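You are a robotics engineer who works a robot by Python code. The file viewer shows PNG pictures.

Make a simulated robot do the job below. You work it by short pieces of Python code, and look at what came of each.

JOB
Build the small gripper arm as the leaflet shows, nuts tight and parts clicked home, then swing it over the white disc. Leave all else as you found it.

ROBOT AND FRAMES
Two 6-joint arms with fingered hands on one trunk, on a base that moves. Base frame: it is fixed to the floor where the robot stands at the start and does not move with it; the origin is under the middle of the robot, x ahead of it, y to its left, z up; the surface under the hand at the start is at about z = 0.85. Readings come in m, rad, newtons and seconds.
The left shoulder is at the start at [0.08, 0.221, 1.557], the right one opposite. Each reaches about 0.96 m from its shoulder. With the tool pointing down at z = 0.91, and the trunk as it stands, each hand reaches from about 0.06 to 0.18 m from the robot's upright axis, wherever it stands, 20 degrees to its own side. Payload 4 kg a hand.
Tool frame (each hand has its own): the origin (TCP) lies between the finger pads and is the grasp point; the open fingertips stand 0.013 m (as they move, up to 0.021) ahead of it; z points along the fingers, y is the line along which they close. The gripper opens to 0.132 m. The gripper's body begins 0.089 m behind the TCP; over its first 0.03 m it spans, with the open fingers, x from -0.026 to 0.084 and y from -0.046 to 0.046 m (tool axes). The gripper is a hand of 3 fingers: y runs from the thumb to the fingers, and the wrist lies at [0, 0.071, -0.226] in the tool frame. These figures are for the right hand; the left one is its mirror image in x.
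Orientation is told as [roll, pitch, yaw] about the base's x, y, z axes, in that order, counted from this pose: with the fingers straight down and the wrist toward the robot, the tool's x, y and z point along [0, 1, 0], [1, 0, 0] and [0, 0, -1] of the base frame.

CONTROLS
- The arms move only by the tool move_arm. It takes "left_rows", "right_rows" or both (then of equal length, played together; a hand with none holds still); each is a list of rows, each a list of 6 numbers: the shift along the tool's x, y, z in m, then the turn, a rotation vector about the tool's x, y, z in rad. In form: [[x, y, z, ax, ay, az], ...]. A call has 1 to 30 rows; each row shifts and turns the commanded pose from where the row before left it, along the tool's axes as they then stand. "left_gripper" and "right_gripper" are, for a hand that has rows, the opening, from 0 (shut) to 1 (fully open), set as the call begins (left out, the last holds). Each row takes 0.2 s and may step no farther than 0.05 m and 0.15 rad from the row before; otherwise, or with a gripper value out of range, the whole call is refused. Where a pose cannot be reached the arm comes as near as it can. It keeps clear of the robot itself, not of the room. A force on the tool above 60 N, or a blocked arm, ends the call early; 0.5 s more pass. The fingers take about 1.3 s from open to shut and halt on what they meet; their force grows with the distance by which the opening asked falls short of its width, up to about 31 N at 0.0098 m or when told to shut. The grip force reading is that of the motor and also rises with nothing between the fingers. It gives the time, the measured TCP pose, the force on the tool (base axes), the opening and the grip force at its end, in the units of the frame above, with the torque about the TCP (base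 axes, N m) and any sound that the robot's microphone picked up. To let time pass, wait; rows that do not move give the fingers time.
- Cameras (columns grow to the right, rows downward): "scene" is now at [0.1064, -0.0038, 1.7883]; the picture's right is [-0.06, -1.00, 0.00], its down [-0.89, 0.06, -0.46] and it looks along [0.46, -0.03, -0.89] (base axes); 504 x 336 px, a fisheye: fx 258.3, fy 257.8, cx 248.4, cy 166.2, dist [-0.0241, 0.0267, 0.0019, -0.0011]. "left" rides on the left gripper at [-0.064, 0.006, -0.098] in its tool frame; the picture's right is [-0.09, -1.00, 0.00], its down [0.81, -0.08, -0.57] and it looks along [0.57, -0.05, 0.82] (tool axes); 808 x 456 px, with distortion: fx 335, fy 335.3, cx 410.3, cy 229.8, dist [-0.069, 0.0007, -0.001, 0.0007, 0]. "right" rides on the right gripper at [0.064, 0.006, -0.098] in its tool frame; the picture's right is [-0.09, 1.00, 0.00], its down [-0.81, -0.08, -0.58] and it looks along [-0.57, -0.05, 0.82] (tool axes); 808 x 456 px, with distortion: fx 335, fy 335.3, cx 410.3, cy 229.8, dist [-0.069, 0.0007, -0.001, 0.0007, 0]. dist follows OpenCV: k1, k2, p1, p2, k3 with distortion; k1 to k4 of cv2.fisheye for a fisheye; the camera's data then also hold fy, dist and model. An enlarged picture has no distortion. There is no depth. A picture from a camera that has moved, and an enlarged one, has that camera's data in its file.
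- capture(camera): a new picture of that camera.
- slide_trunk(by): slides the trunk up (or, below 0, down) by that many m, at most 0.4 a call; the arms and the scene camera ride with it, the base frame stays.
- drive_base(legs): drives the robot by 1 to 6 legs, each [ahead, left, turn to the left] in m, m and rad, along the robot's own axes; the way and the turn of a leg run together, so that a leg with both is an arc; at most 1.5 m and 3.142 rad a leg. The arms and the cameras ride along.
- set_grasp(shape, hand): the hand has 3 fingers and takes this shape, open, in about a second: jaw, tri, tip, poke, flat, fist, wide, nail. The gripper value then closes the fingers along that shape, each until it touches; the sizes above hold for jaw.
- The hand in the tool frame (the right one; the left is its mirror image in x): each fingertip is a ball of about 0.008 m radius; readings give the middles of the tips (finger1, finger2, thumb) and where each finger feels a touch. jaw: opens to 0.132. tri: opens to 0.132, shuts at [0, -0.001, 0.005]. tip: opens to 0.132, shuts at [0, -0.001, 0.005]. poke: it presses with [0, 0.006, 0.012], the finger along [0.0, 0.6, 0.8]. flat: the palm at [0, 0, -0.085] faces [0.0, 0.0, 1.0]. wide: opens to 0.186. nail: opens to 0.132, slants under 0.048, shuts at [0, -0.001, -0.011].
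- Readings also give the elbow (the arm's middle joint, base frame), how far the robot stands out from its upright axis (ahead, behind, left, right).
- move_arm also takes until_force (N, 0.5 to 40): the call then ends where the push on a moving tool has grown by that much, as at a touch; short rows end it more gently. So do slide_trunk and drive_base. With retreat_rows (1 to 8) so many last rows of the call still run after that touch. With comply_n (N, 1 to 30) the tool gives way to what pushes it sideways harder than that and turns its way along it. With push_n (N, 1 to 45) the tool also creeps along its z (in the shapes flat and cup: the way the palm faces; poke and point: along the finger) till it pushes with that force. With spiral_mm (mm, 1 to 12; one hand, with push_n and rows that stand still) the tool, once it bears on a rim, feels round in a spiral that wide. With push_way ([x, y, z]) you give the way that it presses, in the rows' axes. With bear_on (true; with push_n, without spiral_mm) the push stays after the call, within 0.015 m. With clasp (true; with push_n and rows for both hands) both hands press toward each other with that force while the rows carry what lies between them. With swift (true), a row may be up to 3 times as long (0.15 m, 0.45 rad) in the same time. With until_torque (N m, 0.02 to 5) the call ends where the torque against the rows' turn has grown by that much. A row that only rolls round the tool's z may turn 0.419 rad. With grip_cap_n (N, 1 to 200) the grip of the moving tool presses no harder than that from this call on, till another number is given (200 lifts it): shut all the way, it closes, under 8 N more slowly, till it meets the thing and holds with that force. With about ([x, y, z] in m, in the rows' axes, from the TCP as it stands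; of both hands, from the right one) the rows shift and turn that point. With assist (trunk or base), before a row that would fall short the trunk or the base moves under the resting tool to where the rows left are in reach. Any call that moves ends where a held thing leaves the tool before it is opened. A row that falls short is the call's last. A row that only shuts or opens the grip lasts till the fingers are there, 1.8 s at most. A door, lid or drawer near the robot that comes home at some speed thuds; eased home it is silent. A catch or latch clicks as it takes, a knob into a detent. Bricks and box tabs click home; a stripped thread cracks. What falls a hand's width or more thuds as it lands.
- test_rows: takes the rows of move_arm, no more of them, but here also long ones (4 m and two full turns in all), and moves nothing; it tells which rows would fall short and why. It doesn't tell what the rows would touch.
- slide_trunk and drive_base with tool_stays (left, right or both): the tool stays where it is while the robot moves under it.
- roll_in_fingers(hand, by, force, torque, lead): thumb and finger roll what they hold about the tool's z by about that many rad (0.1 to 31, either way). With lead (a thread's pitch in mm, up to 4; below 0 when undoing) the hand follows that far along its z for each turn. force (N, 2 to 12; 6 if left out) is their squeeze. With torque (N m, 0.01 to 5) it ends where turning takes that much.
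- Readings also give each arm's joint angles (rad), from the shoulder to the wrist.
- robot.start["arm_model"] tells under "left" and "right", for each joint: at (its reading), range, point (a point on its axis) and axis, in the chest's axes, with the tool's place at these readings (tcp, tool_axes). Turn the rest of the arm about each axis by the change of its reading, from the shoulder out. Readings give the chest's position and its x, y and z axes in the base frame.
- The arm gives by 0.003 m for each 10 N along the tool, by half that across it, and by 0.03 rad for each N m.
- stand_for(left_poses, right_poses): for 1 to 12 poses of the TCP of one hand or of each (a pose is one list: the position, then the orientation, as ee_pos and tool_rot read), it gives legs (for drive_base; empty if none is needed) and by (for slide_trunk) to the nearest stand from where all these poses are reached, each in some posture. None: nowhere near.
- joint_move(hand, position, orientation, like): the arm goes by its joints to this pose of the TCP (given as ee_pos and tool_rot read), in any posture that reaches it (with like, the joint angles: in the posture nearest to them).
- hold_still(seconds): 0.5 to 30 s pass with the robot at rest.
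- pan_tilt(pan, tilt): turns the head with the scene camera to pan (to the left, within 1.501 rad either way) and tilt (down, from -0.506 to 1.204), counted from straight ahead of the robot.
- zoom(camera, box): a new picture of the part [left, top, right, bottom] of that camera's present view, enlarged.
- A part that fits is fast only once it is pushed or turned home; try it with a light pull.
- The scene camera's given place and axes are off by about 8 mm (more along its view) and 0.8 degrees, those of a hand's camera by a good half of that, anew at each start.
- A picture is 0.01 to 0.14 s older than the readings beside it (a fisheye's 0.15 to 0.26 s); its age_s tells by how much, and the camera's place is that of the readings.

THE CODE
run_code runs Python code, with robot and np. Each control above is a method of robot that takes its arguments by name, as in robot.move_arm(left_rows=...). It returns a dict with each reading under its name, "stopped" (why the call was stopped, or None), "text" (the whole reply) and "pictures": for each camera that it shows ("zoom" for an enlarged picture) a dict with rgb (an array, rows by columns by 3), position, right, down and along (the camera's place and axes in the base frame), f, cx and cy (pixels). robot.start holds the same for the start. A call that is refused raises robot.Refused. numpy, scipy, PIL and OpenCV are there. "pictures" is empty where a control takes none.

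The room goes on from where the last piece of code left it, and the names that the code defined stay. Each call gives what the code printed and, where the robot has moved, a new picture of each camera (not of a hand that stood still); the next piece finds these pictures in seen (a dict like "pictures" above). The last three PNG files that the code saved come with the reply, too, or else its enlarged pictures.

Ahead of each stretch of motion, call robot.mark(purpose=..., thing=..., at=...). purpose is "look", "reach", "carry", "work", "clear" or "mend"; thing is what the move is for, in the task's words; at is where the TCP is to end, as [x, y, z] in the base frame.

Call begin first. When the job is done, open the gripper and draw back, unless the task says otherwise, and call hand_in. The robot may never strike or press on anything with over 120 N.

Request:
begin()

```text
The code runs in /workdir/runs/start0.
clock: 0.0
left_ee_pos: [0.6443, 0.2254, 0.9853]
left_tool_rot: [-0.001, 0.002, 0.0]
left_ft_force: [0.7, -0.4, 0.3]
left_moment: [-0.01, -0.02, 0.02]
left_width: 0.1321
left_finger_force: 0.1
left_shape: jaw
left_fingertips: [[-0.0124, 0.0739, 0.0052], [0.0118, 0.0742, 0.0054], [0.0004, -0.0743, 0.004]]
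left_joint angles: [0.007, 0.885, 0.0, 0.389, -0.003, -1.97, -0.007]
left_elbow: [0.3948, 0.2198, 1.3495]
right_ee_pos: [0.5838, -0.0922, 0.9423]
right_tool_rot: [0.0, 0.001, 0.002]
right_ft_force: [-0.9, -0.2, 0.0]
right_moment: [0.0, 0.05, 0.03]
right_width: 0.1319
right_finger_force: 0.1
right_shape: jaw
right_fingertips: [[0.0121, 0.0737, 0.0055], [-0.0121, 0.0741, 0.0043], [0.0, -0.0753, 0.0035]]
right_joint angles: [-0.222, 0.661, 0.0, 0.684, 0.157, -2.023, 0.241]
right_elbow: [0.335, -0.1648, 1.2853]
trunk travel left (down, up): [-0.809, 0.031]
robot x, y, heading: [-0.0059, -0.002, -0.002]
stands out: [0.77, 0.29, 0.294, 0.306]
chest position: [0.0063, 0.0013, 1.557]
chest axes: [[1.0, 0.0, -0.0037], [0.0, 1.0, -0.0004], [0.0037, 0.0004, 1.0]]
head pan, tilt: [-0.063, 1.091]
at 0 s; pictures: scene, right, left
```

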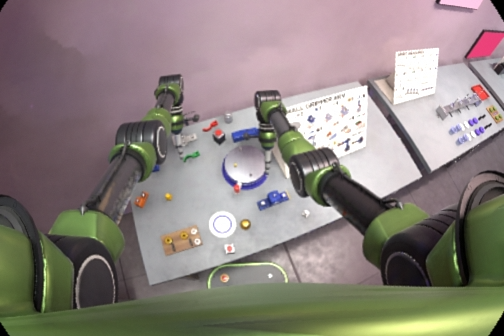

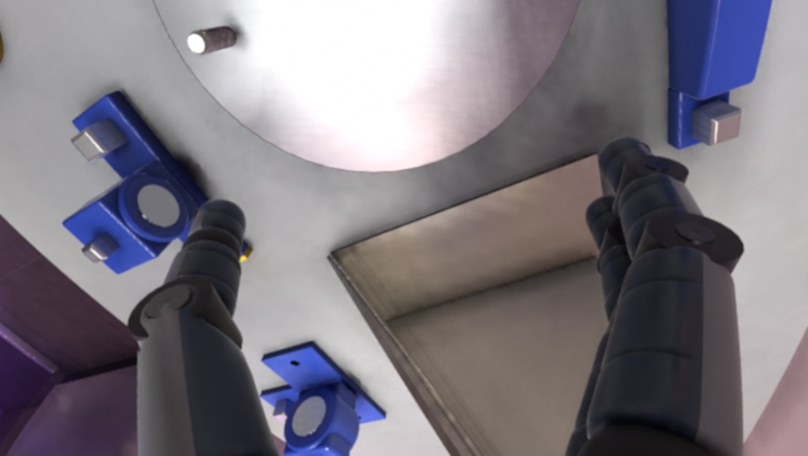

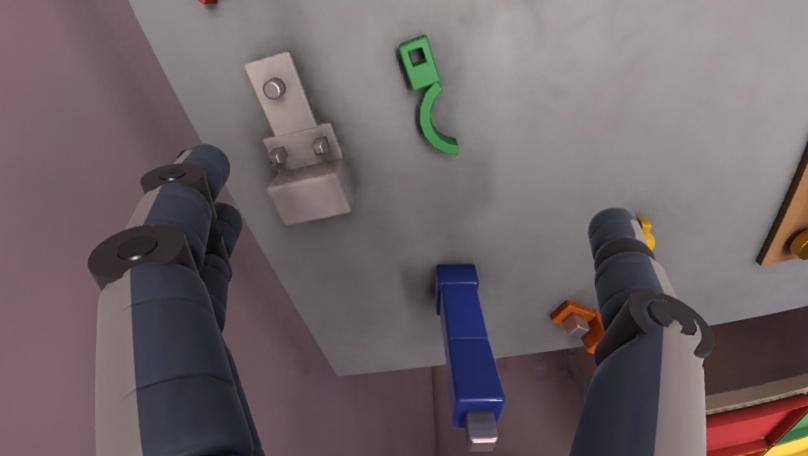

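```python
from PIL import Image
import cv2
def save(p,name):
    Image.fromarray(np.asarray(p['rgb']).astype('uint8')).save(name)
r=robot.zoom(camera='scene',box=[278,80,378,180]); save(r['pictures']['zoom'],'z1.png')
print(r['text'])
r=robot.zoom(camera='scene',box=[130,95,310,215]); save(r['pictures']['zoom'],'z2.png')
r=robot.zoom(camera='scene',box=[140,170,320,290]); save(r['pictures']['zoom'],'z3.png')
print(robot.start.keys())
print(robot.start['arm_model'])
```

```text
4.23 times; it has an f, cx and cy of its own
dict_keys(['stopped', 'text', 'clock', 'left_ee_pos', 'left_tool_rot', 'left_ft_force', 'left_moment', 'left_width', 'left_finger_force', 'left_shape', 'left_fingertips', 'left_joint angles', 'left_elbow', 'right_ee_pos', 'right_tool_rot', 'right_ft_force', 'right_moment', 'right_width', 'right_finger_force', 'right_shape', 'right_fingertips', 'right_joint angles', 'right_elbow', 'trunk travel left (down, up)', 'robot x, y, heading', 'stands out', 'chest position', 'chest axes', 'head pan, tilt', 'pictures', 'arm_model'])
{'left': {'at': [0.00611, 0.88541, 0.0, 0.38973, -0.00419, -1.97117, -0.00646], 'range': [[-1.8675, 1.8675], [-1.15192, 2.16421], [0.0, 0.0], [0.03491, 2.56563], [-2.86234, 2.86234], [-2.00713, 2.00713], [-3.00197, 3.00197]], 'point': [[0.0738, 0.2202, 0.1041], [0.0742, 0.2203, 0.0005], [0.1615, 0.2208, -0.0704], [0.3893, 0.2223, -0.2063], [0.4832, 0.2229, -0.2741], [0.7059, 0.2243, -0.341], [0.6612, 0.2243, -0.3949]], 'axis': [[-0.0037, -0.0004, 1.0], [0.0062, -1.0, -0.0003], [0.0, 0.0, 0.0], [0.0062, -1.0, -0.0003], [-0.9577, -0.006, 0.2877], [0.005, -1.0, -0.0044], [0.6383, -0.0003, 0.7698]], 'slides': [False, False, False, False, False, False, False], 'tcp': [0.6365, 0.2244, -0.5671], 'tool_axes': [[0.0, 1.0, 0.0003], [1.0, 0.0, 0.0058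], [0.0058, 0.0003, -1.0]]}, 'right': {'at': [-0.22131, 0.66131, 0.0, 0.6833, 0.15691, -2.02336, 0.24016], 'range': [[-1.8675, 1.8675], [-1.15192, 2.16421], [0.0, 0.0], [0.03491, 2.56563], [-2.86234, 2.86234], [-2.00713, 2.00713], [-3.00197, 3.00197]], 'point': [[0.0738, -0.2214, 0.1039], [0.0742, -0.2214, 0.0003], [0.1419, -0.2062, -0.0882], [0.3291, -0.1642, -0.2713], [0.4251, -0.1426, -0.3325], [0.6464, -0.0928, -0.3838], [0.6017, -0.0928, -0.4377]], 'axis': [[0.0037, 0.0004, -1.0], [0.2195, -0.9756, 0.0005], [0.0, 0.0, 0.0], [0.2195, -0.9756, 0.0005], [0.9516, 0.214, -0.2206], [0.1832, -0.9713, -0.152], [-0.638, 0.0002, -0.77]], 'slides': [False, False, False, False, False, False, False], 'tcp': [0.5771, -0.0928, -0.6098], 'tool_axes': [[-0.0001, 1.0, 0.0003], [1.0, 0.0001, 0.0063], [0.0063, 0.0003, -1.0]]}}
at 0 s; pictures: z1.png, z2.png, z3.png
```

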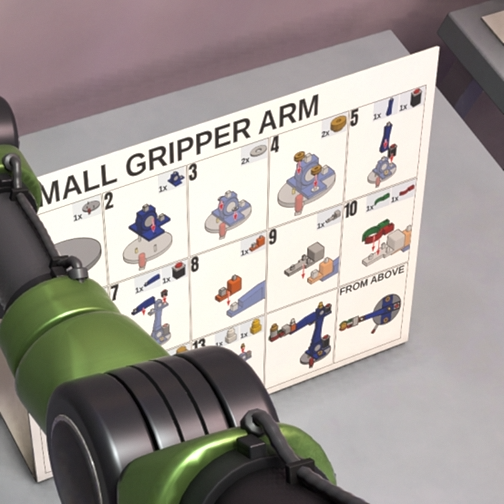

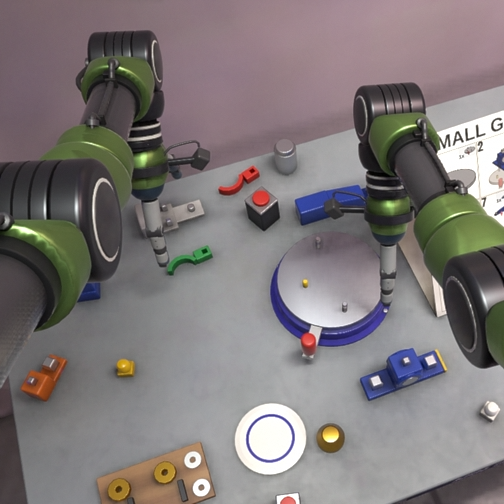

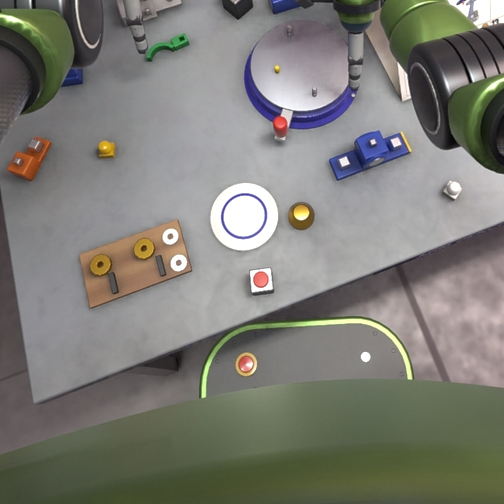

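```python
def zs(cam,box,name,scale=2):
    r=robot.zoom(camera=cam,box=box); p=r['pictures']['zoom']
    im=Image.fromarray(np.asarray(p['rgb']).astype('uint8'))
    if scale!=1: im=im.resize((int(im.width*scale),int(im.height*scale)),Image.LANCZOS)
    im.save(name); print(name,r['text'],im.size)
    return p
zs('scene',[284,98,334,148],'z1.png')
zs('scene',[322,92,372,142],'z2.png')
zs('scene',[312,118,372,178],'z3.png')
```

```text
z1.png 7.28 times; it has an f, cx and cy of its own (1008, 1008)
z2.png 7.28 times; it has an f, cx and cy of its own (1008, 1008)
z3.png 7.05 times; it has an f, cx and cy of its own (1008, 1008)
at 0 s; pictures: z1.png, z2.png, z3.png
```

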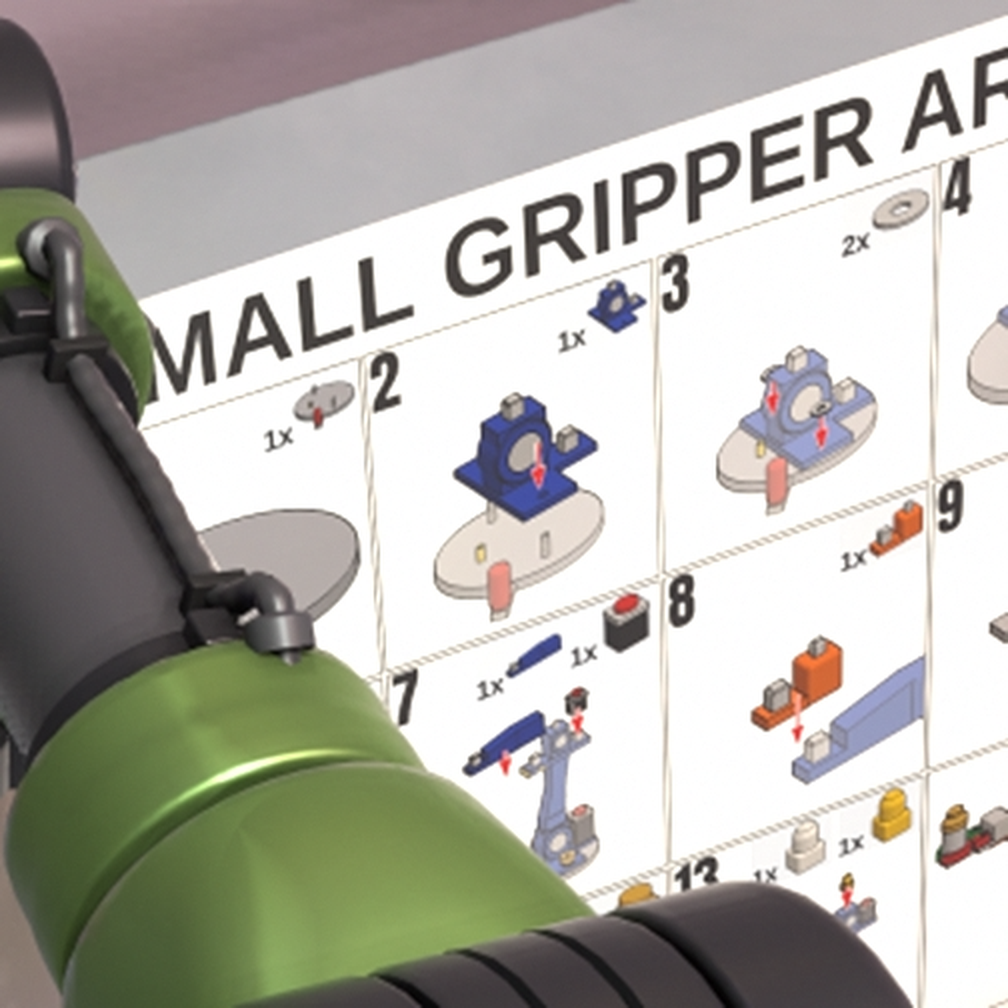

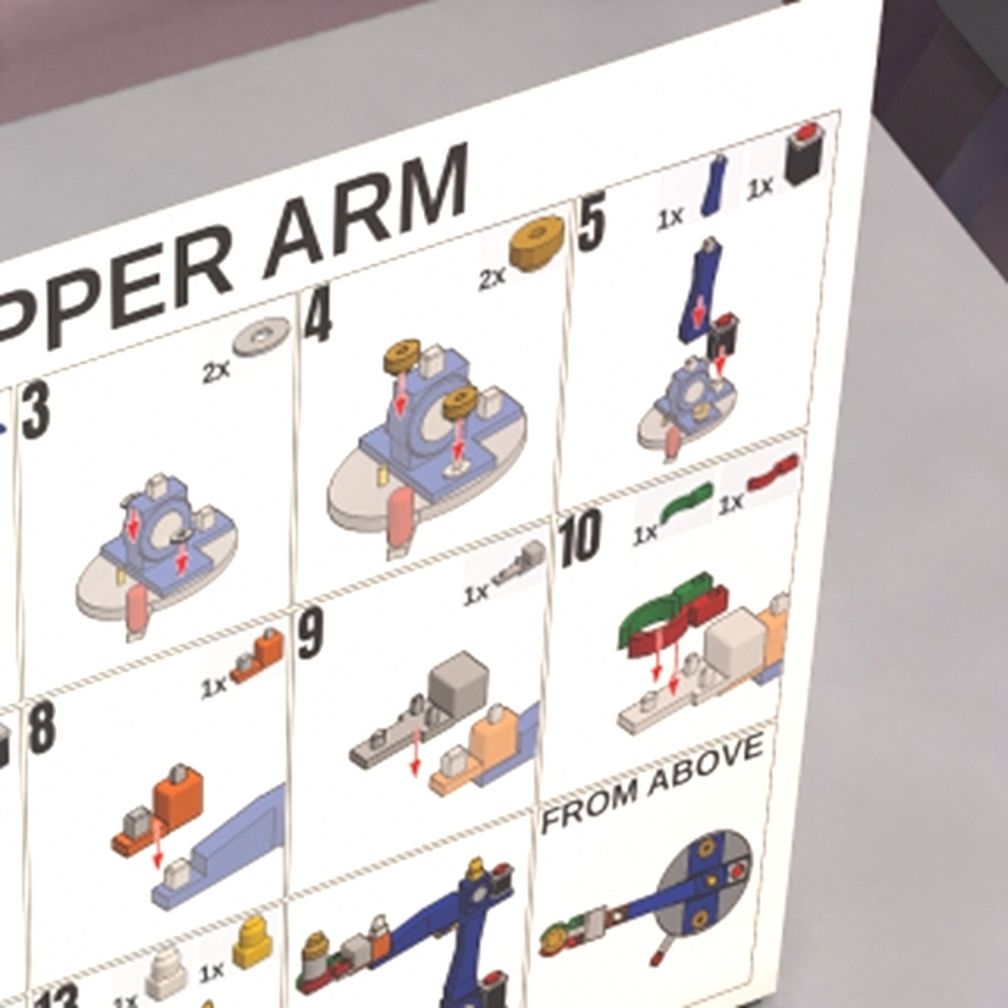

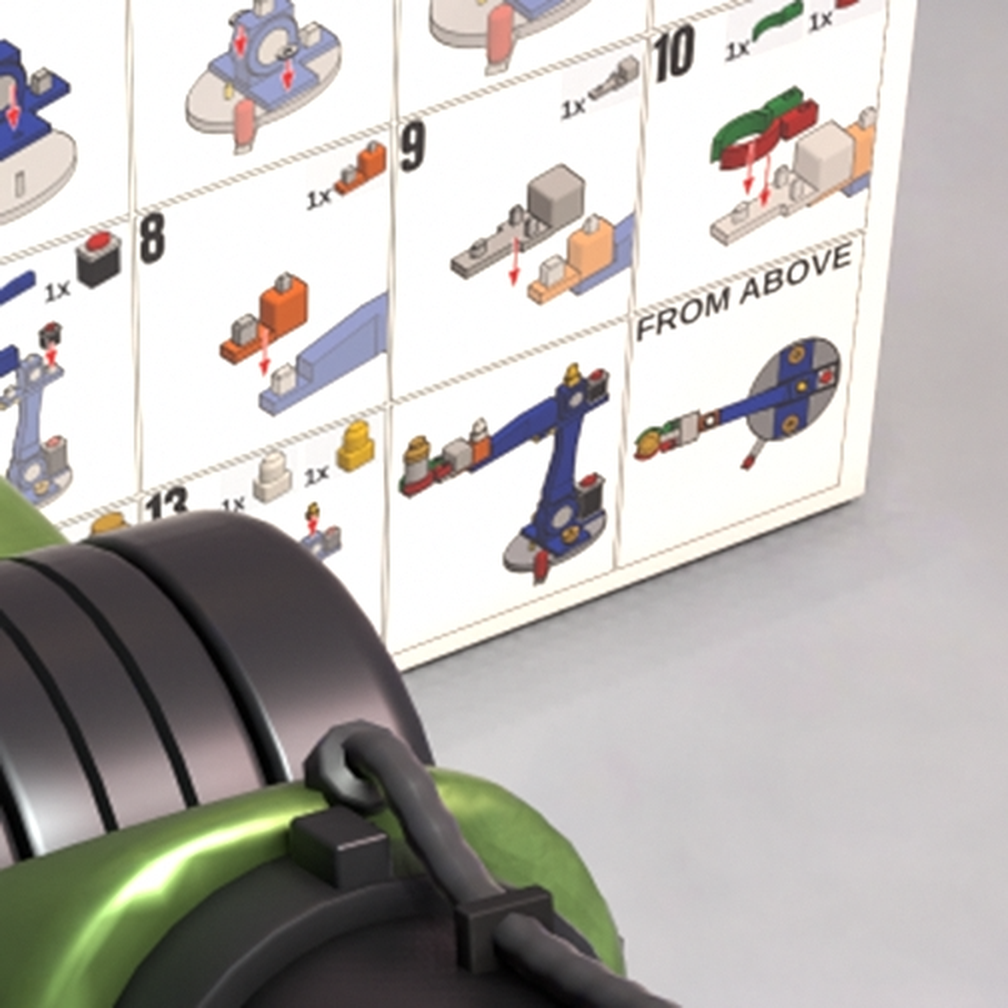

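```python
zs('scene',[380,35,504,159],'z1.png')
zs('scene',[175,105,255,185],'z2.png')
zs('scene',[215,135,315,235],'z3.png')
```

```text
z1.png 1.64 times; it has an f, cx and cy of its own (1008, 1008)
z2.png 6.01 times; it has an f, cx and cy of its own (1008, 1008)
z3.png 4.81 times; it has an f, cx and cy of its own (1008, 1008)
at 0 s; pictures: z1.png, z2.png, z3.png
```

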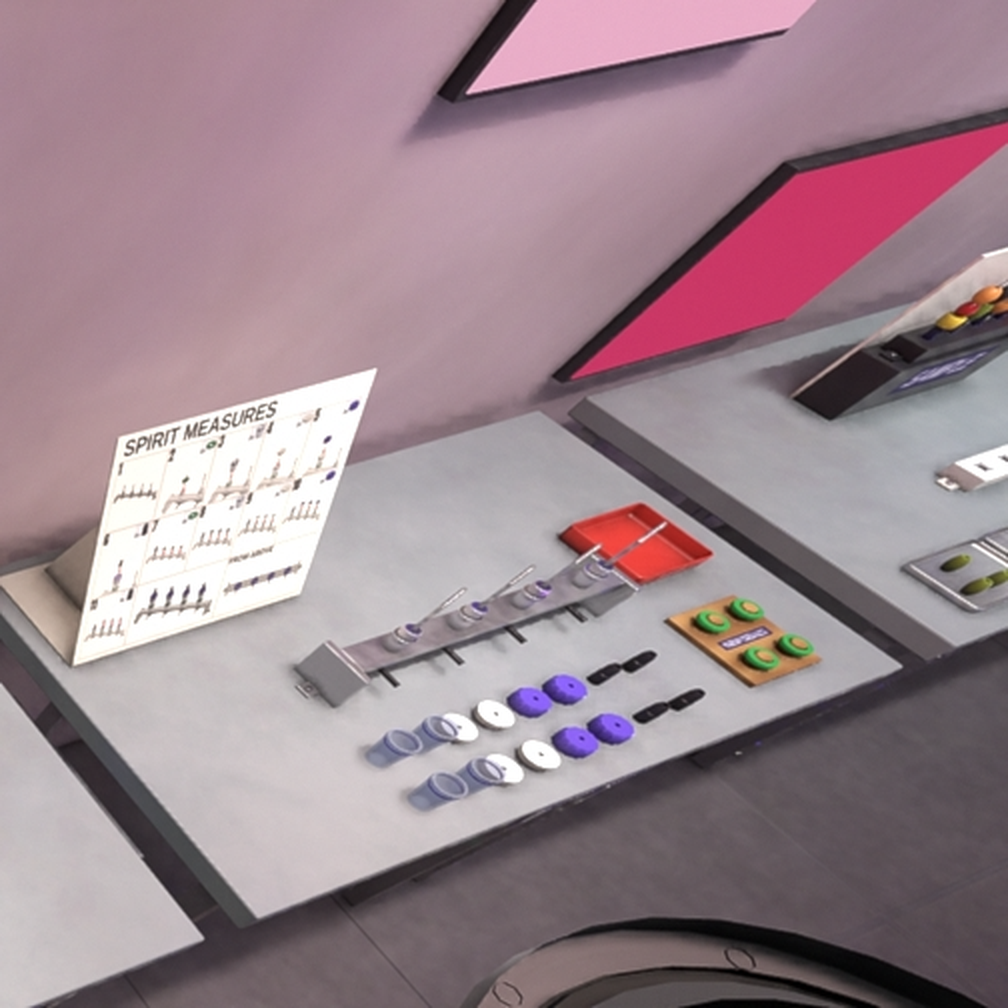

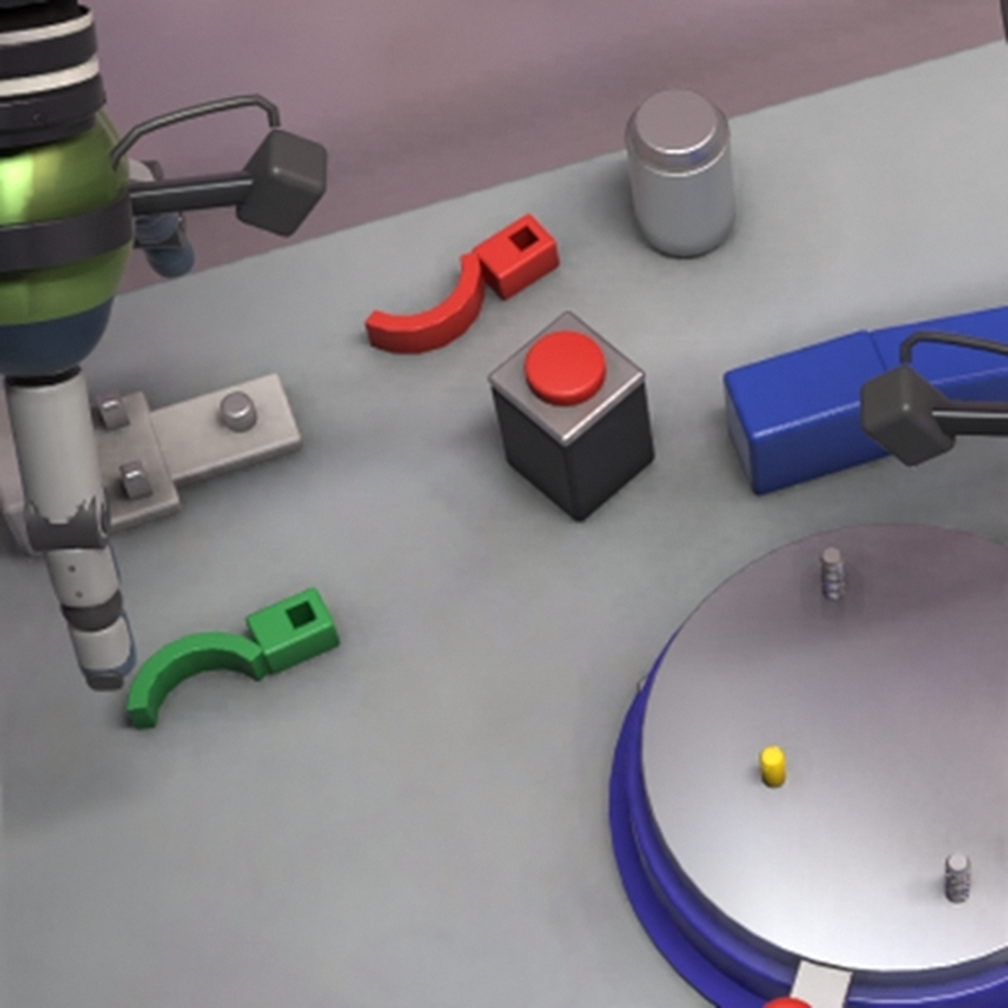

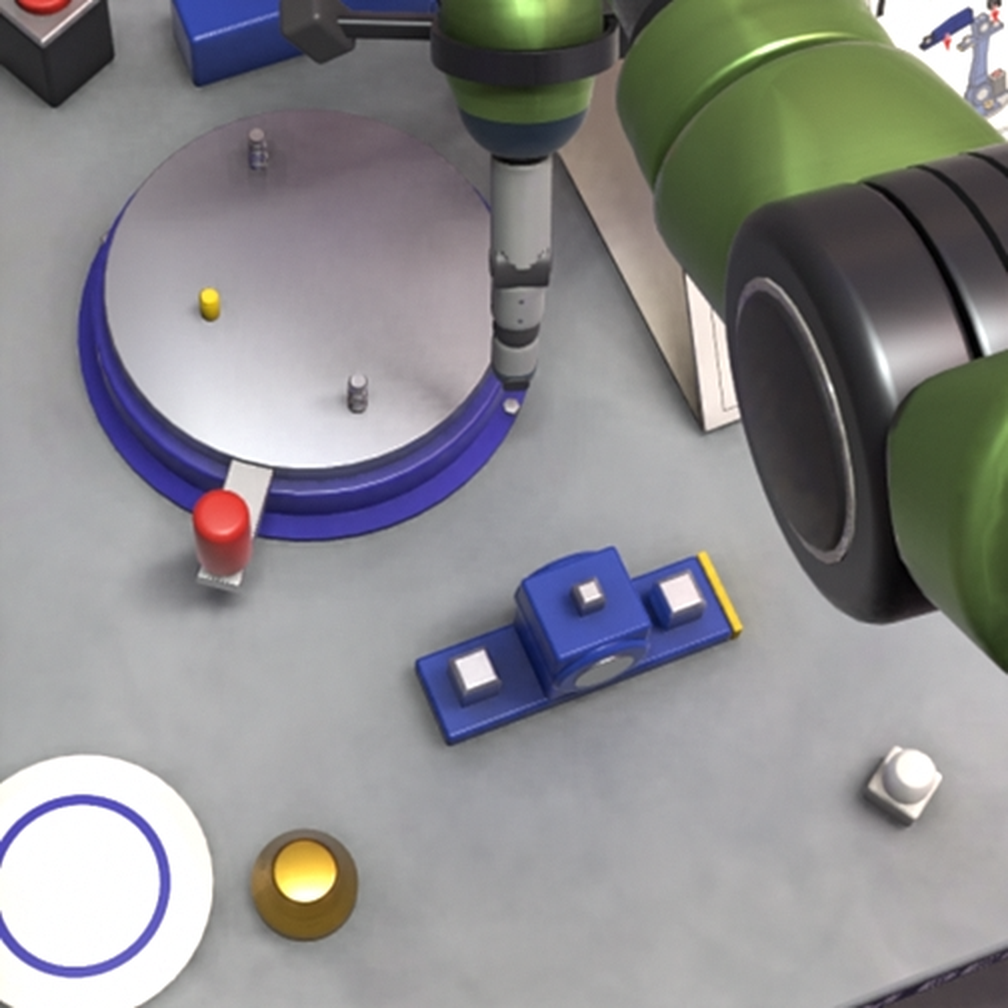

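```python
zs('scene',[128,155,208,235],'z1.png')
zs('scene',[158,205,238,285],'z2.png')
zs('scene',[205,200,275,270],'z3.png')
```

```text
z1.png 5.39 times; it has an f, cx and cy of its own (1008, 1008)
z2.png 5.25 times; it has an f, cx and cy of its own (1008, 1008)
z3.png 6.50 times; it has an f, cx and cy of its own (1008, 1008)
at 0 s; pictures: z1.png, z2.png, z3.png
```

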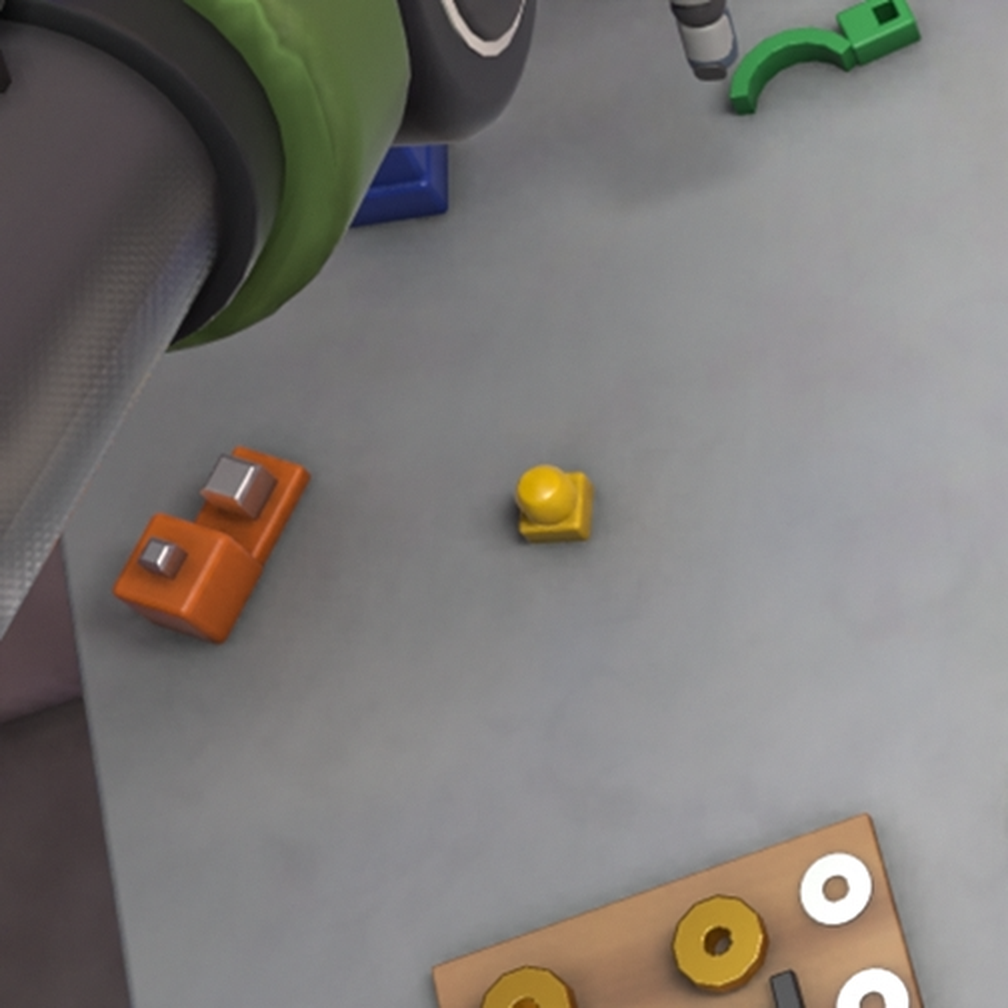

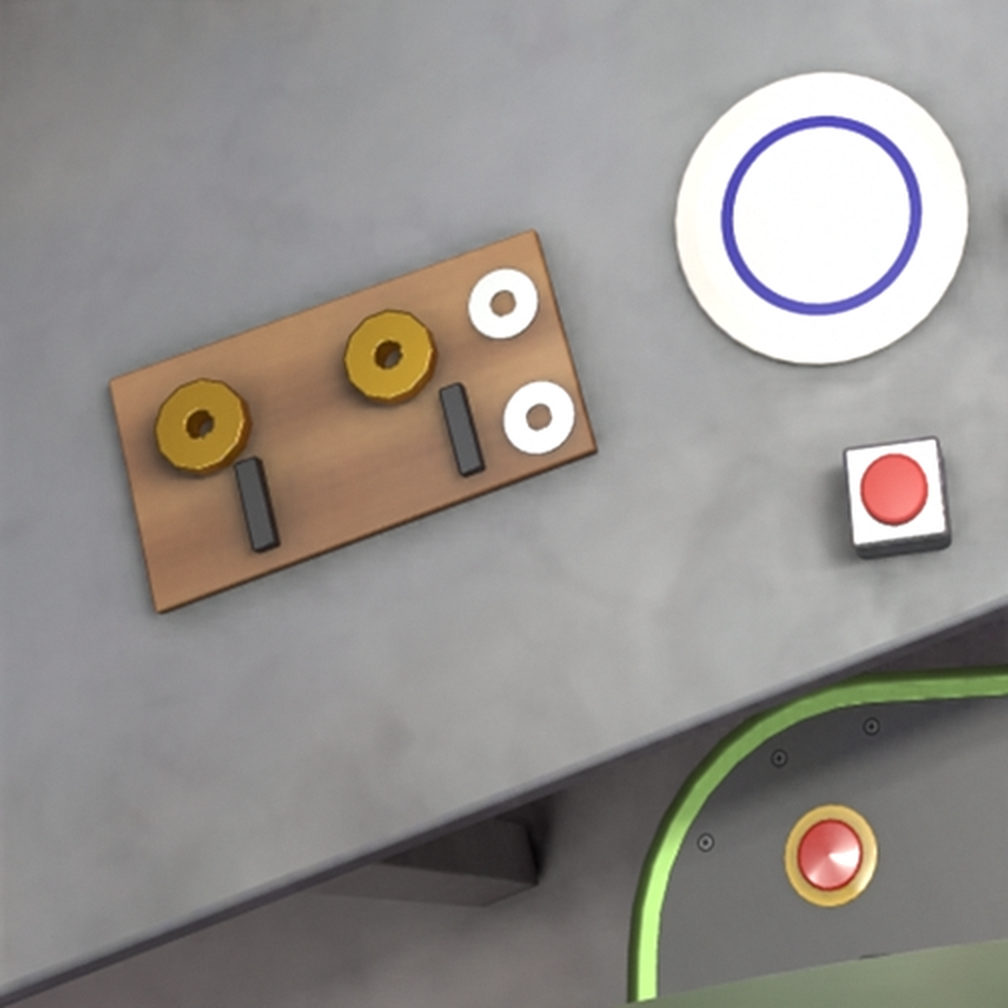

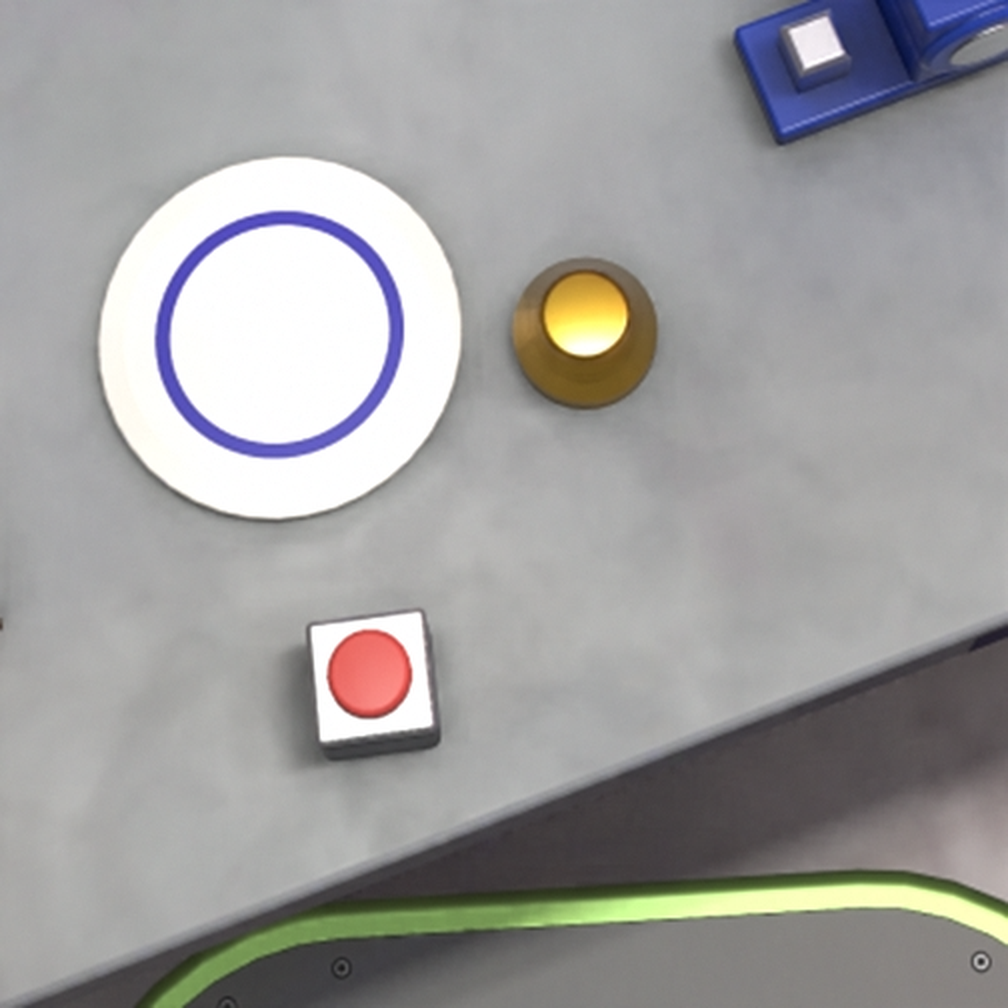

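```python
zs('right',[220,280,420,456],'z1.png',1.5)
zs('right',[30,60,290,300],'z2.png',1.5)
zs('right',[600,0,808,180],'z3.png',1.5)
```

```text
z1.png 2.38 times; it has an f, cx and cy of its own (1212, 682)
z2.png 1.64 times; it has an f, cx and cy of its own (1212, 682)
z3.png 1.98 times; it has an f, cx and cy of its own (1212, 682)
at 0 s; pictures: z1.png, z2.png, z3.png
```

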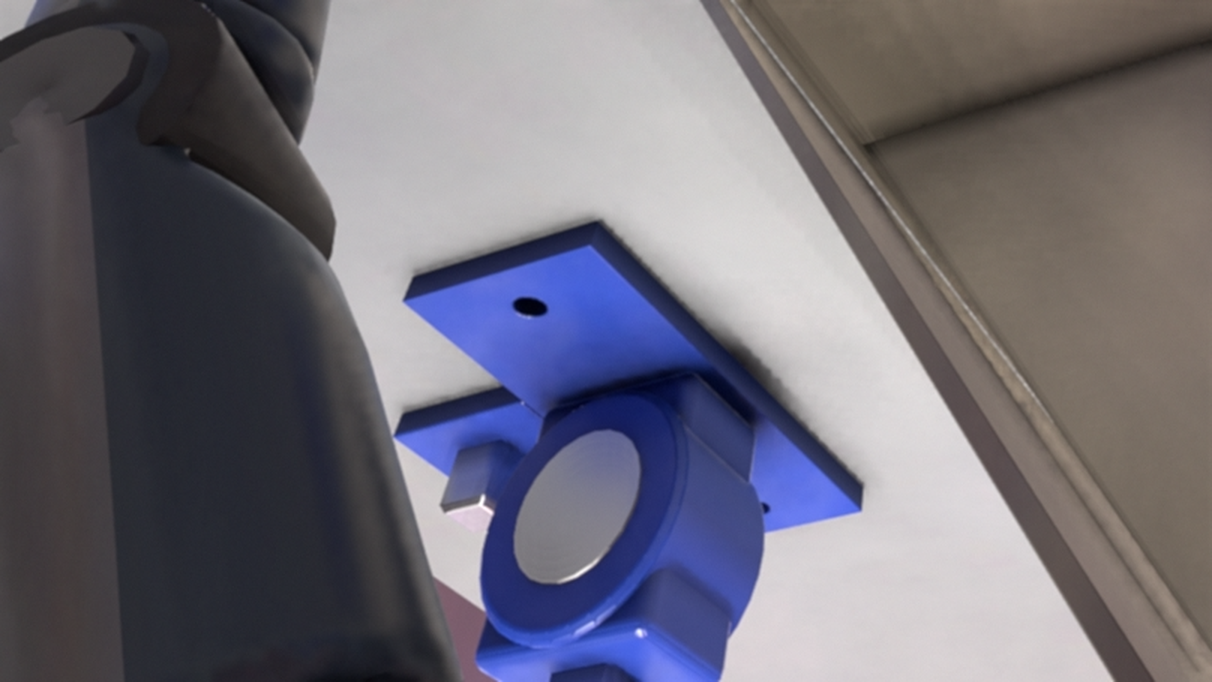

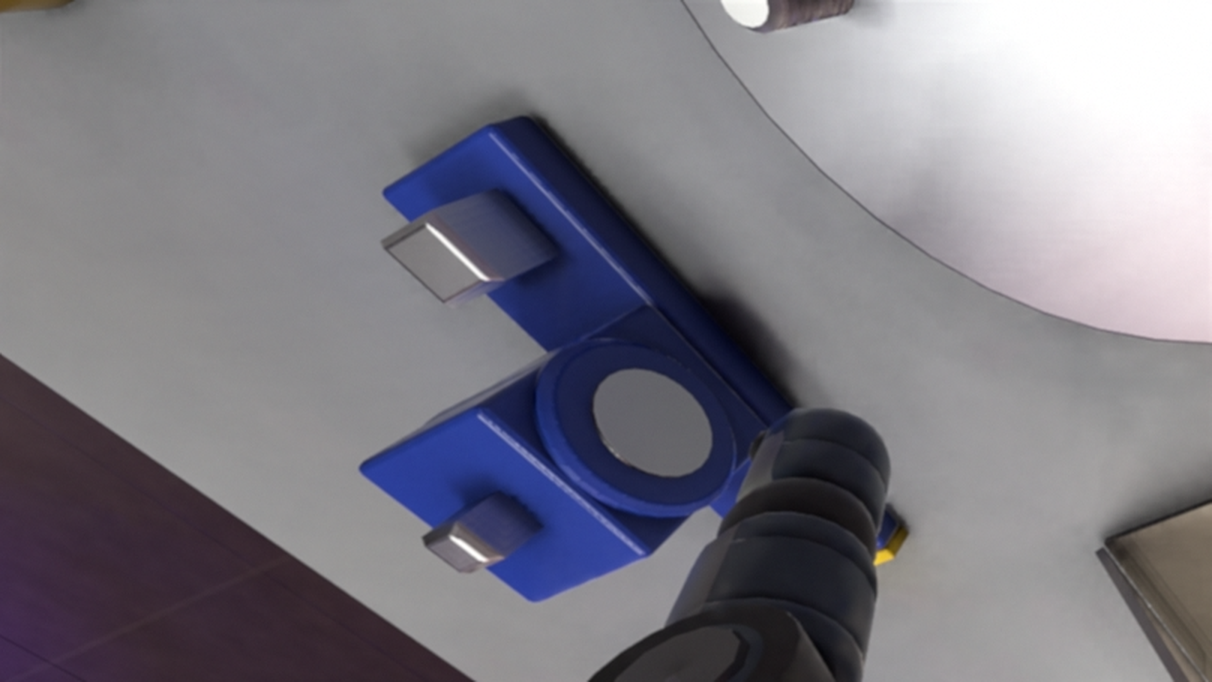

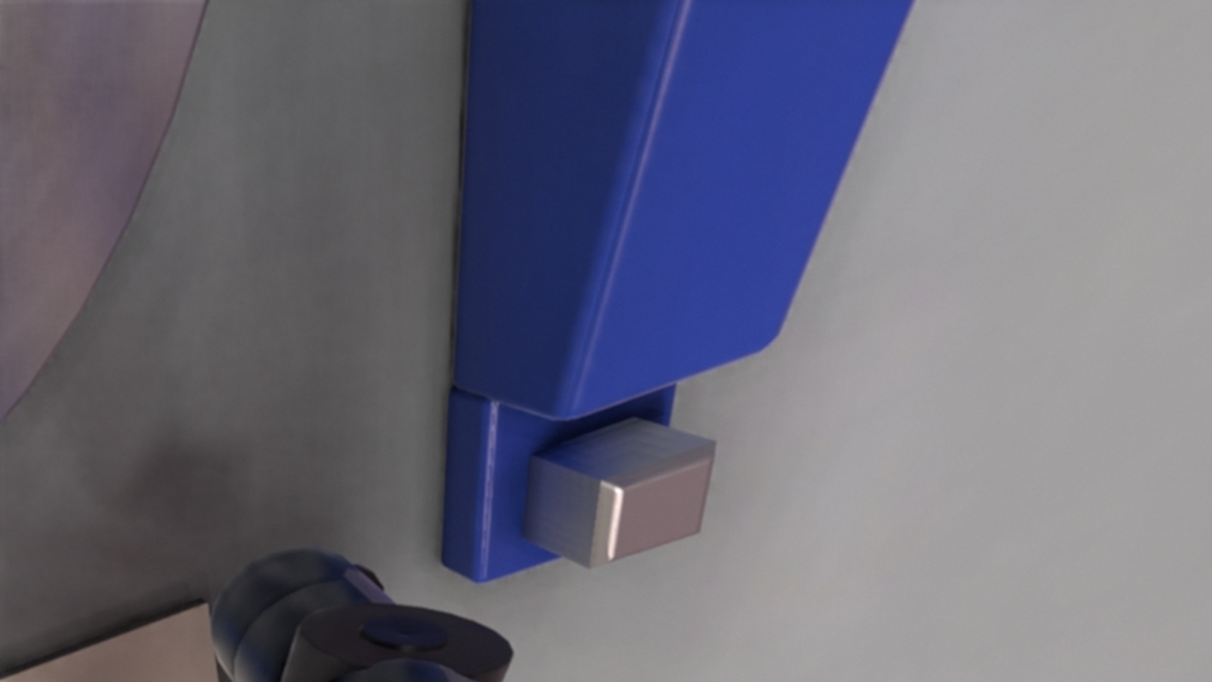

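```python
zs('left',[210,20,480,240],'z1.png',1.5)
zs('left',[390,240,640,456],'z2.png',1.5)
print(robot.start['pictures']['left'].keys())
for c in ['scene','left','right']:
    print({k:v for k,v in robot.start['pictures'][c].items() if k!='rgb'})
```

```text
z1.png 1.96 times; it has an f, cx and cy of its own (1212, 682)
z2.png 1.94 times; it has an f, cx and cy of its own (1212, 682)
dict_keys(['position', 'right', 'down', 'along', 'f', 'cx', 'cy', 'fy', 'dist', 'model', 'age_s', 'rgb'])
{'position': array([ 0.1064, -0.0038,  1.7883]), 'right': array([-6.31e-02, -9.98e-01,  6.00e-04]), 'down': array([-0.8873,  0.0558, -0.4578]), 'along': array([ 0.4569, -0.0294, -0.889 ]), 'f': 258.3, 'cx': 248.4, 'cy': 166.2, 'fy': 257.8, 'dist': array([-0.0241,  0.0267,  0.0019, -0.0011]), 'model': 'fisheye', 'age_s': 0.25}
{'position': array([0.6495, 0.1627, 1.0829]), 'right': array([-0.9956, -0.0937,  0.0016]), 'down': array([-0.0758,  0.8143,  0.5754]), 'along': array([-0.0551,  0.5728, -0.8178]), 'f': 335.0, 'cx': 410.3, 'cy': 229.8, 'fy': 335.3, 'dist': array([-0.069 ,  0.0007, -0.001 ,  0.0007,  0.    ]), 'model': 'radial', 'age_s': 0.027}
{'position': array([ 0.5909, -0.0271,  1.0384]), 'right': array([ 0.9954, -0.0956, -0.0011]), 'down': array([-0.0776, -0.8139,  0.5759]), 'along': array([-0.056 , -0.5731, -0.8175]), 'f': 335.0, 'cx': 410.3, 'cy': 229.8, 'fy': 335.3, 'dist': array([-0.069 ,  0.0007, -0.001 ,  0.0007,  0.    ]), 'model': 'radial', 'age_s': 0.027}
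at 0 s; pictures: z1.png, z2.png
```

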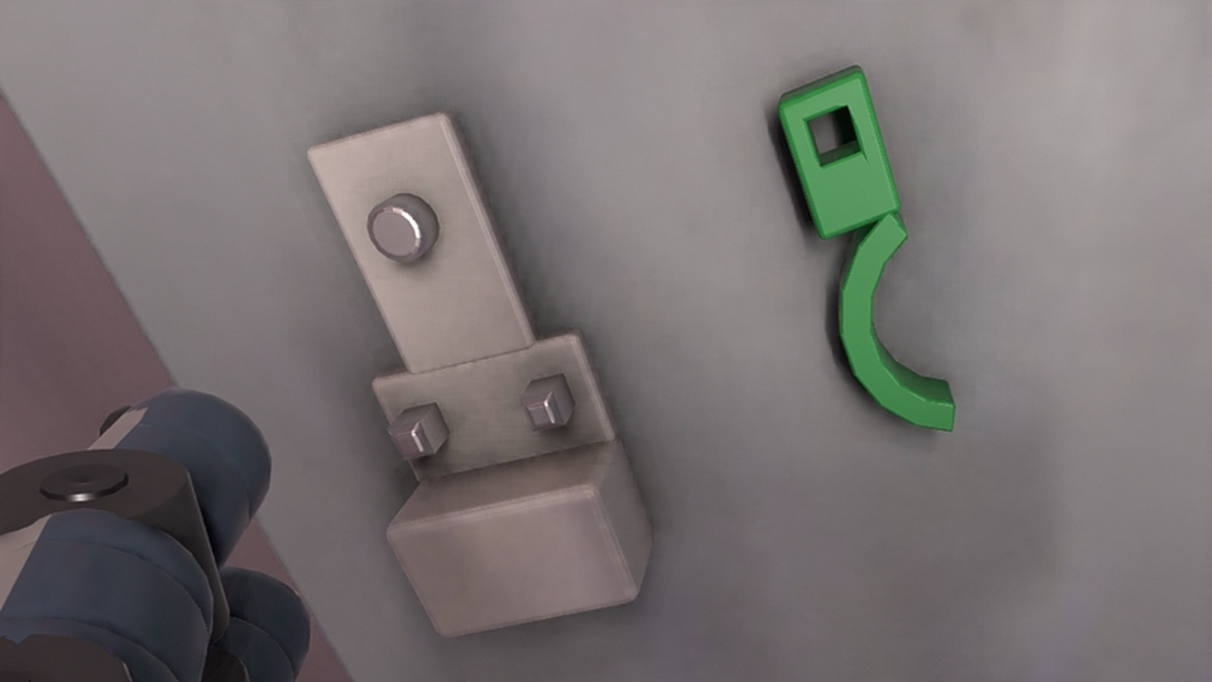

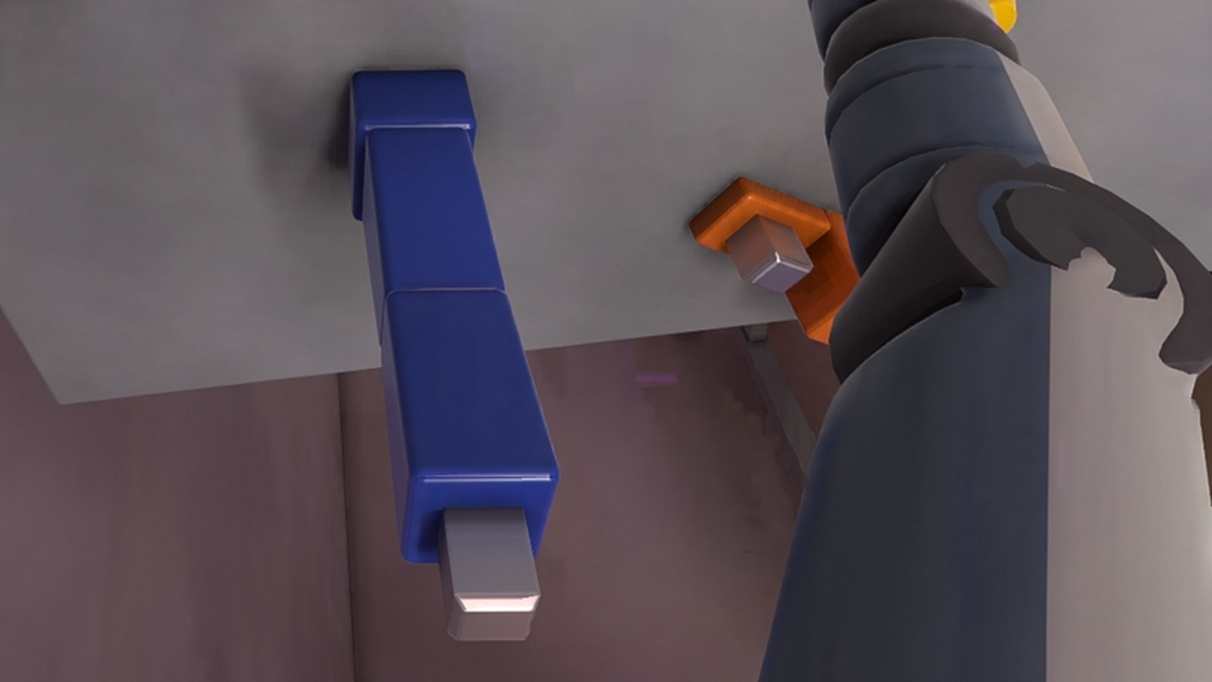

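```python
lib = r'''
import numpy as np, cv2, time
from PIL import Image, ImageDraw
from scipy.spatial.transform import Rotation as Rot
from scipy.optimize import least_squares
np.set_printoptions(precision=4,suppress=True,linewidth=160)
R0=np.array([[0,1,0],[1,0,0],[0,0,-1.]]).T
def Rrpy(rpy): return Rot.from_euler('xyz',rpy).as_matrix()@R0
def Ryaw(deg): return Rrpy([0,0,np.radians(deg)])
def rpy_of(R): return Rot.from_matrix(R@R0.T).as_euler('xyz')
def Rz(deg): return Rot.from_euler('z',deg,degrees=True).as_matrix()
def camR(p):
    M=np.array([p['right'],p['down'],p['along']],float).T
    U,S,Vt=np.linalg.svd(M); return U@Vt
def Kof(p): return np.array([[p['f'],0,p['cx']],[0,p.get('fy',p['f']),p['cy']],[0,0,1.]])
def undist(p,uv):
    uv=np.asarray(uv,float).reshape(-1,1,2); K=Kof(p)
    m=p.get('model')
    if m=='fisheye': xy=cv2.fisheye.undistortPoints(uv,K,np.asarray(p['dist'],float))
    elif m=='radial': xy=cv2.undistortPointsIter(uv,K,np.asarray(p['dist'],float),None,None,(3,50,1e-10))
    else: xy=(uv-np.array([p['cx'],p['cy']]))/np.array([K[0,0],K[1,1]])
    xy=xy.reshape(-1,2); return np.c_[xy,np.ones(len(xy))]
def rays(p,uv):
    d=undist(p,uv)@camR(p).T; return d/np.linalg.norm(d,axis=1)[:,None]
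def onz(p,uv,z):
    d=rays(p,uv); o=np.asarray(p['position'],float)
    P=o+d*((z-o[2])/d[:,2])[:,None]
    return P[0] if np.ndim(uv)==1 else P
def proj(p,P):
    P=np.asarray(P,float); one=P.ndim==1; P=P.reshape(-1,3)
    c=(P-p['position'])@camR(p); K=Kof(p); m=p.get('model')
    if m=='fisheye': uv=cv2.fisheye.projectPoints(c.reshape(-1,1,3),np.zeros(3),np.zeros(3),K,np.asarray(p['dist'],float))[0].reshape(-1,2)
    elif m=='radial': uv=cv2.projectPoints(c,np.zeros(3),np.zeros(3),K,np.asarray(p['dist'],float))[0].reshape(-1,2)
    else: uv=c[:,:2]/c[:,2:]*[K[0,0],K[1,1]]+[p['cx'],p['cy']]
    return uv[0] if one else uv
def tri(obs):
    A=np.zeros((3,3));b=np.zeros(3);L=[]
    for p,uv in obs:
        d=rays(p,uv)[0];o=np.asarray(p['position'],float);M=np.eye(3)-np.outer(d,d);A+=M;b+=M@o;L.append((M,o))
    X=np.linalg.solve(A,b); return X,np.array([np.linalg.norm(M@(X-o)) for M,o in L])
def scaled(p,s):
    q=dict(p); im=Image.fromarray(np.asarray(p['rgb']).astype('uint8'))
    im=im.resize((int(im.width*s),int(im.height*s)),Image.LANCZOS); q['rgb']=np.asarray(im)
    q['f']=p['f']*s; q['fy']=p.get('fy',p['f'])*s; q['cx']=(p['cx']+.5)*s-.5; q['cy']=(p['cy']+.5)*s-.5
    return q
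def save(p,name):
    Image.fromarray(np.asarray(p['rgb'] if isinstance(p,dict) else p).astype('uint8')).save(name)
'''
open('lib.py','w').write(lib); exec(lib)
S0=robot.start['pictures']
r=robot.zoom(camera='scene',box=[175,105,255,185]); print({k:v for k,v in r['pictures']['zoom'].items() if k!='rgb'})
zA=scaled(r['pictures']['zoom'],2)
r=robot.zoom(camera='left',box=[210,20,480,240]); print({k:v for k,v in r['pictures']['zoom'].items() if k!='rgb'})
zL=scaled(r['pictures']['zoom'],1.5)
zB=scaled(robot.zoom(camera='scene',box=[215,135,315,235])['pictures']['zoom'],2)
zR=scaled(robot.zoom(camera='right',box=[30,60,290,300])['pictures']['zoom'],1.5)
print('green hole',tri([(zA,[301,613]),(zL,[833,137])]))
print('round peg',tri([(zA,[238,407]),(zL,[394,231])]))
print('elbow peg',tri([(zB,[474,670]),(zR,[432,262])]))
print('elbow top peg',tri([(zB,[589,591]),(zR,[452,552])]))
print('elbow corner',tri([(zB,[417,663]),(zR,[491,128])]))
print('stud top',tri([(zB,[358,381]),(S0['right'],[196,43])]))
for n,uv in dict(stud1=[236,148],stud2=[254,180],handle=[237,186],disc=[222,223],nut1=[169,240],nut2=[184,235],w1=[196,231],w2=[198,241],motorA=[218,135],motorB=[229,248],can=[228,117],lid=[245,224],white=[307,214],yellow=[168,197],orange=[142,200]).items():
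    print(n,onz(S0['scene'],uv,0.87))
print('shoulder hole',onz(S0['right'],[295,363],0.856))
print('col',onz(S0['left'],[457,265],0.85))
```

```text
{'position': array([ 0.1064, -0.0038,  1.7883]), 'right': array([-0.0631, -0.998 ,  0.0006]), 'down': array([-0.8873,  0.0558, -0.4578]), 'along': array([ 0.4569, -0.0294, -0.889 ]), 'f': 1552.3, 'cx': 463.3, 'cy': 387.2, 'age_s': 0.25}
{'position': array([0.6495, 0.1627, 1.0829]), 'right': array([-0.9956, -0.0937,  0.0016]), 'down': array([-0.0758,  0.8143,  0.5754]), 'along': array([-0.0551,  0.5728, -0.8178]), 'f': 655.7, 'cx': 541.9, 'cy': 434.4, 'age_s': 0.027}
green hole (array([0.6441, 0.1803, 0.8861]), array([0.0078, 0.0078]))
round peg (array([0.7125, 0.1979, 0.9124]), array([0.0069, 0.0069]))
elbow peg (array([ 0.4144, -0.073 ,  0.8804]), array([0.005, 0.005]))
elbow top peg (array([ 0.4267, -0.1145,  0.9224]), array([0.0055, 0.0055]))
elbow corner (array([ 0.4253, -0.0528,  0.8623]), array([0.0048, 0.0048]))
stud top (array([ 0.521 , -0.0352,  0.9207]), array([0.0051, 0.0051]))
stud1 [0.6667 0.0119 0.87  ]
stud2 [ 0.5165 -0.0521  0.87  ]
handle [0.4952 0.0151 0.87  ]
disc [0.3505 0.0771 0.87  ]
nut1 [0.2906 0.2774 0.87  ]
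nut2 [0.3092 0.2196 0.87  ]
w1 [0.3235 0.1742 0.87  ]
w2 [0.2855 0.167  0.87  ]
motorA [0.7378 0.0871 0.87  ]
motorB [0.2557 0.0553 0.87  ]
can [0.8337 0.0419 0.87  ]
lid [ 0.3422 -0.0068  0.87  ]
white [ 0.3626 -0.2411  0.87  ]
yellow [0.4625 0.2884 0.87  ]
orange [0.4531 0.3997 0.87  ]
shoulder hole [ 0.454  -0.2992  0.856 ]
col [0.5873 0.3612 0.85  ]
at 0 s; pictures: 020_zoom.png, 021_zoom.png, 022_zoom.png
```

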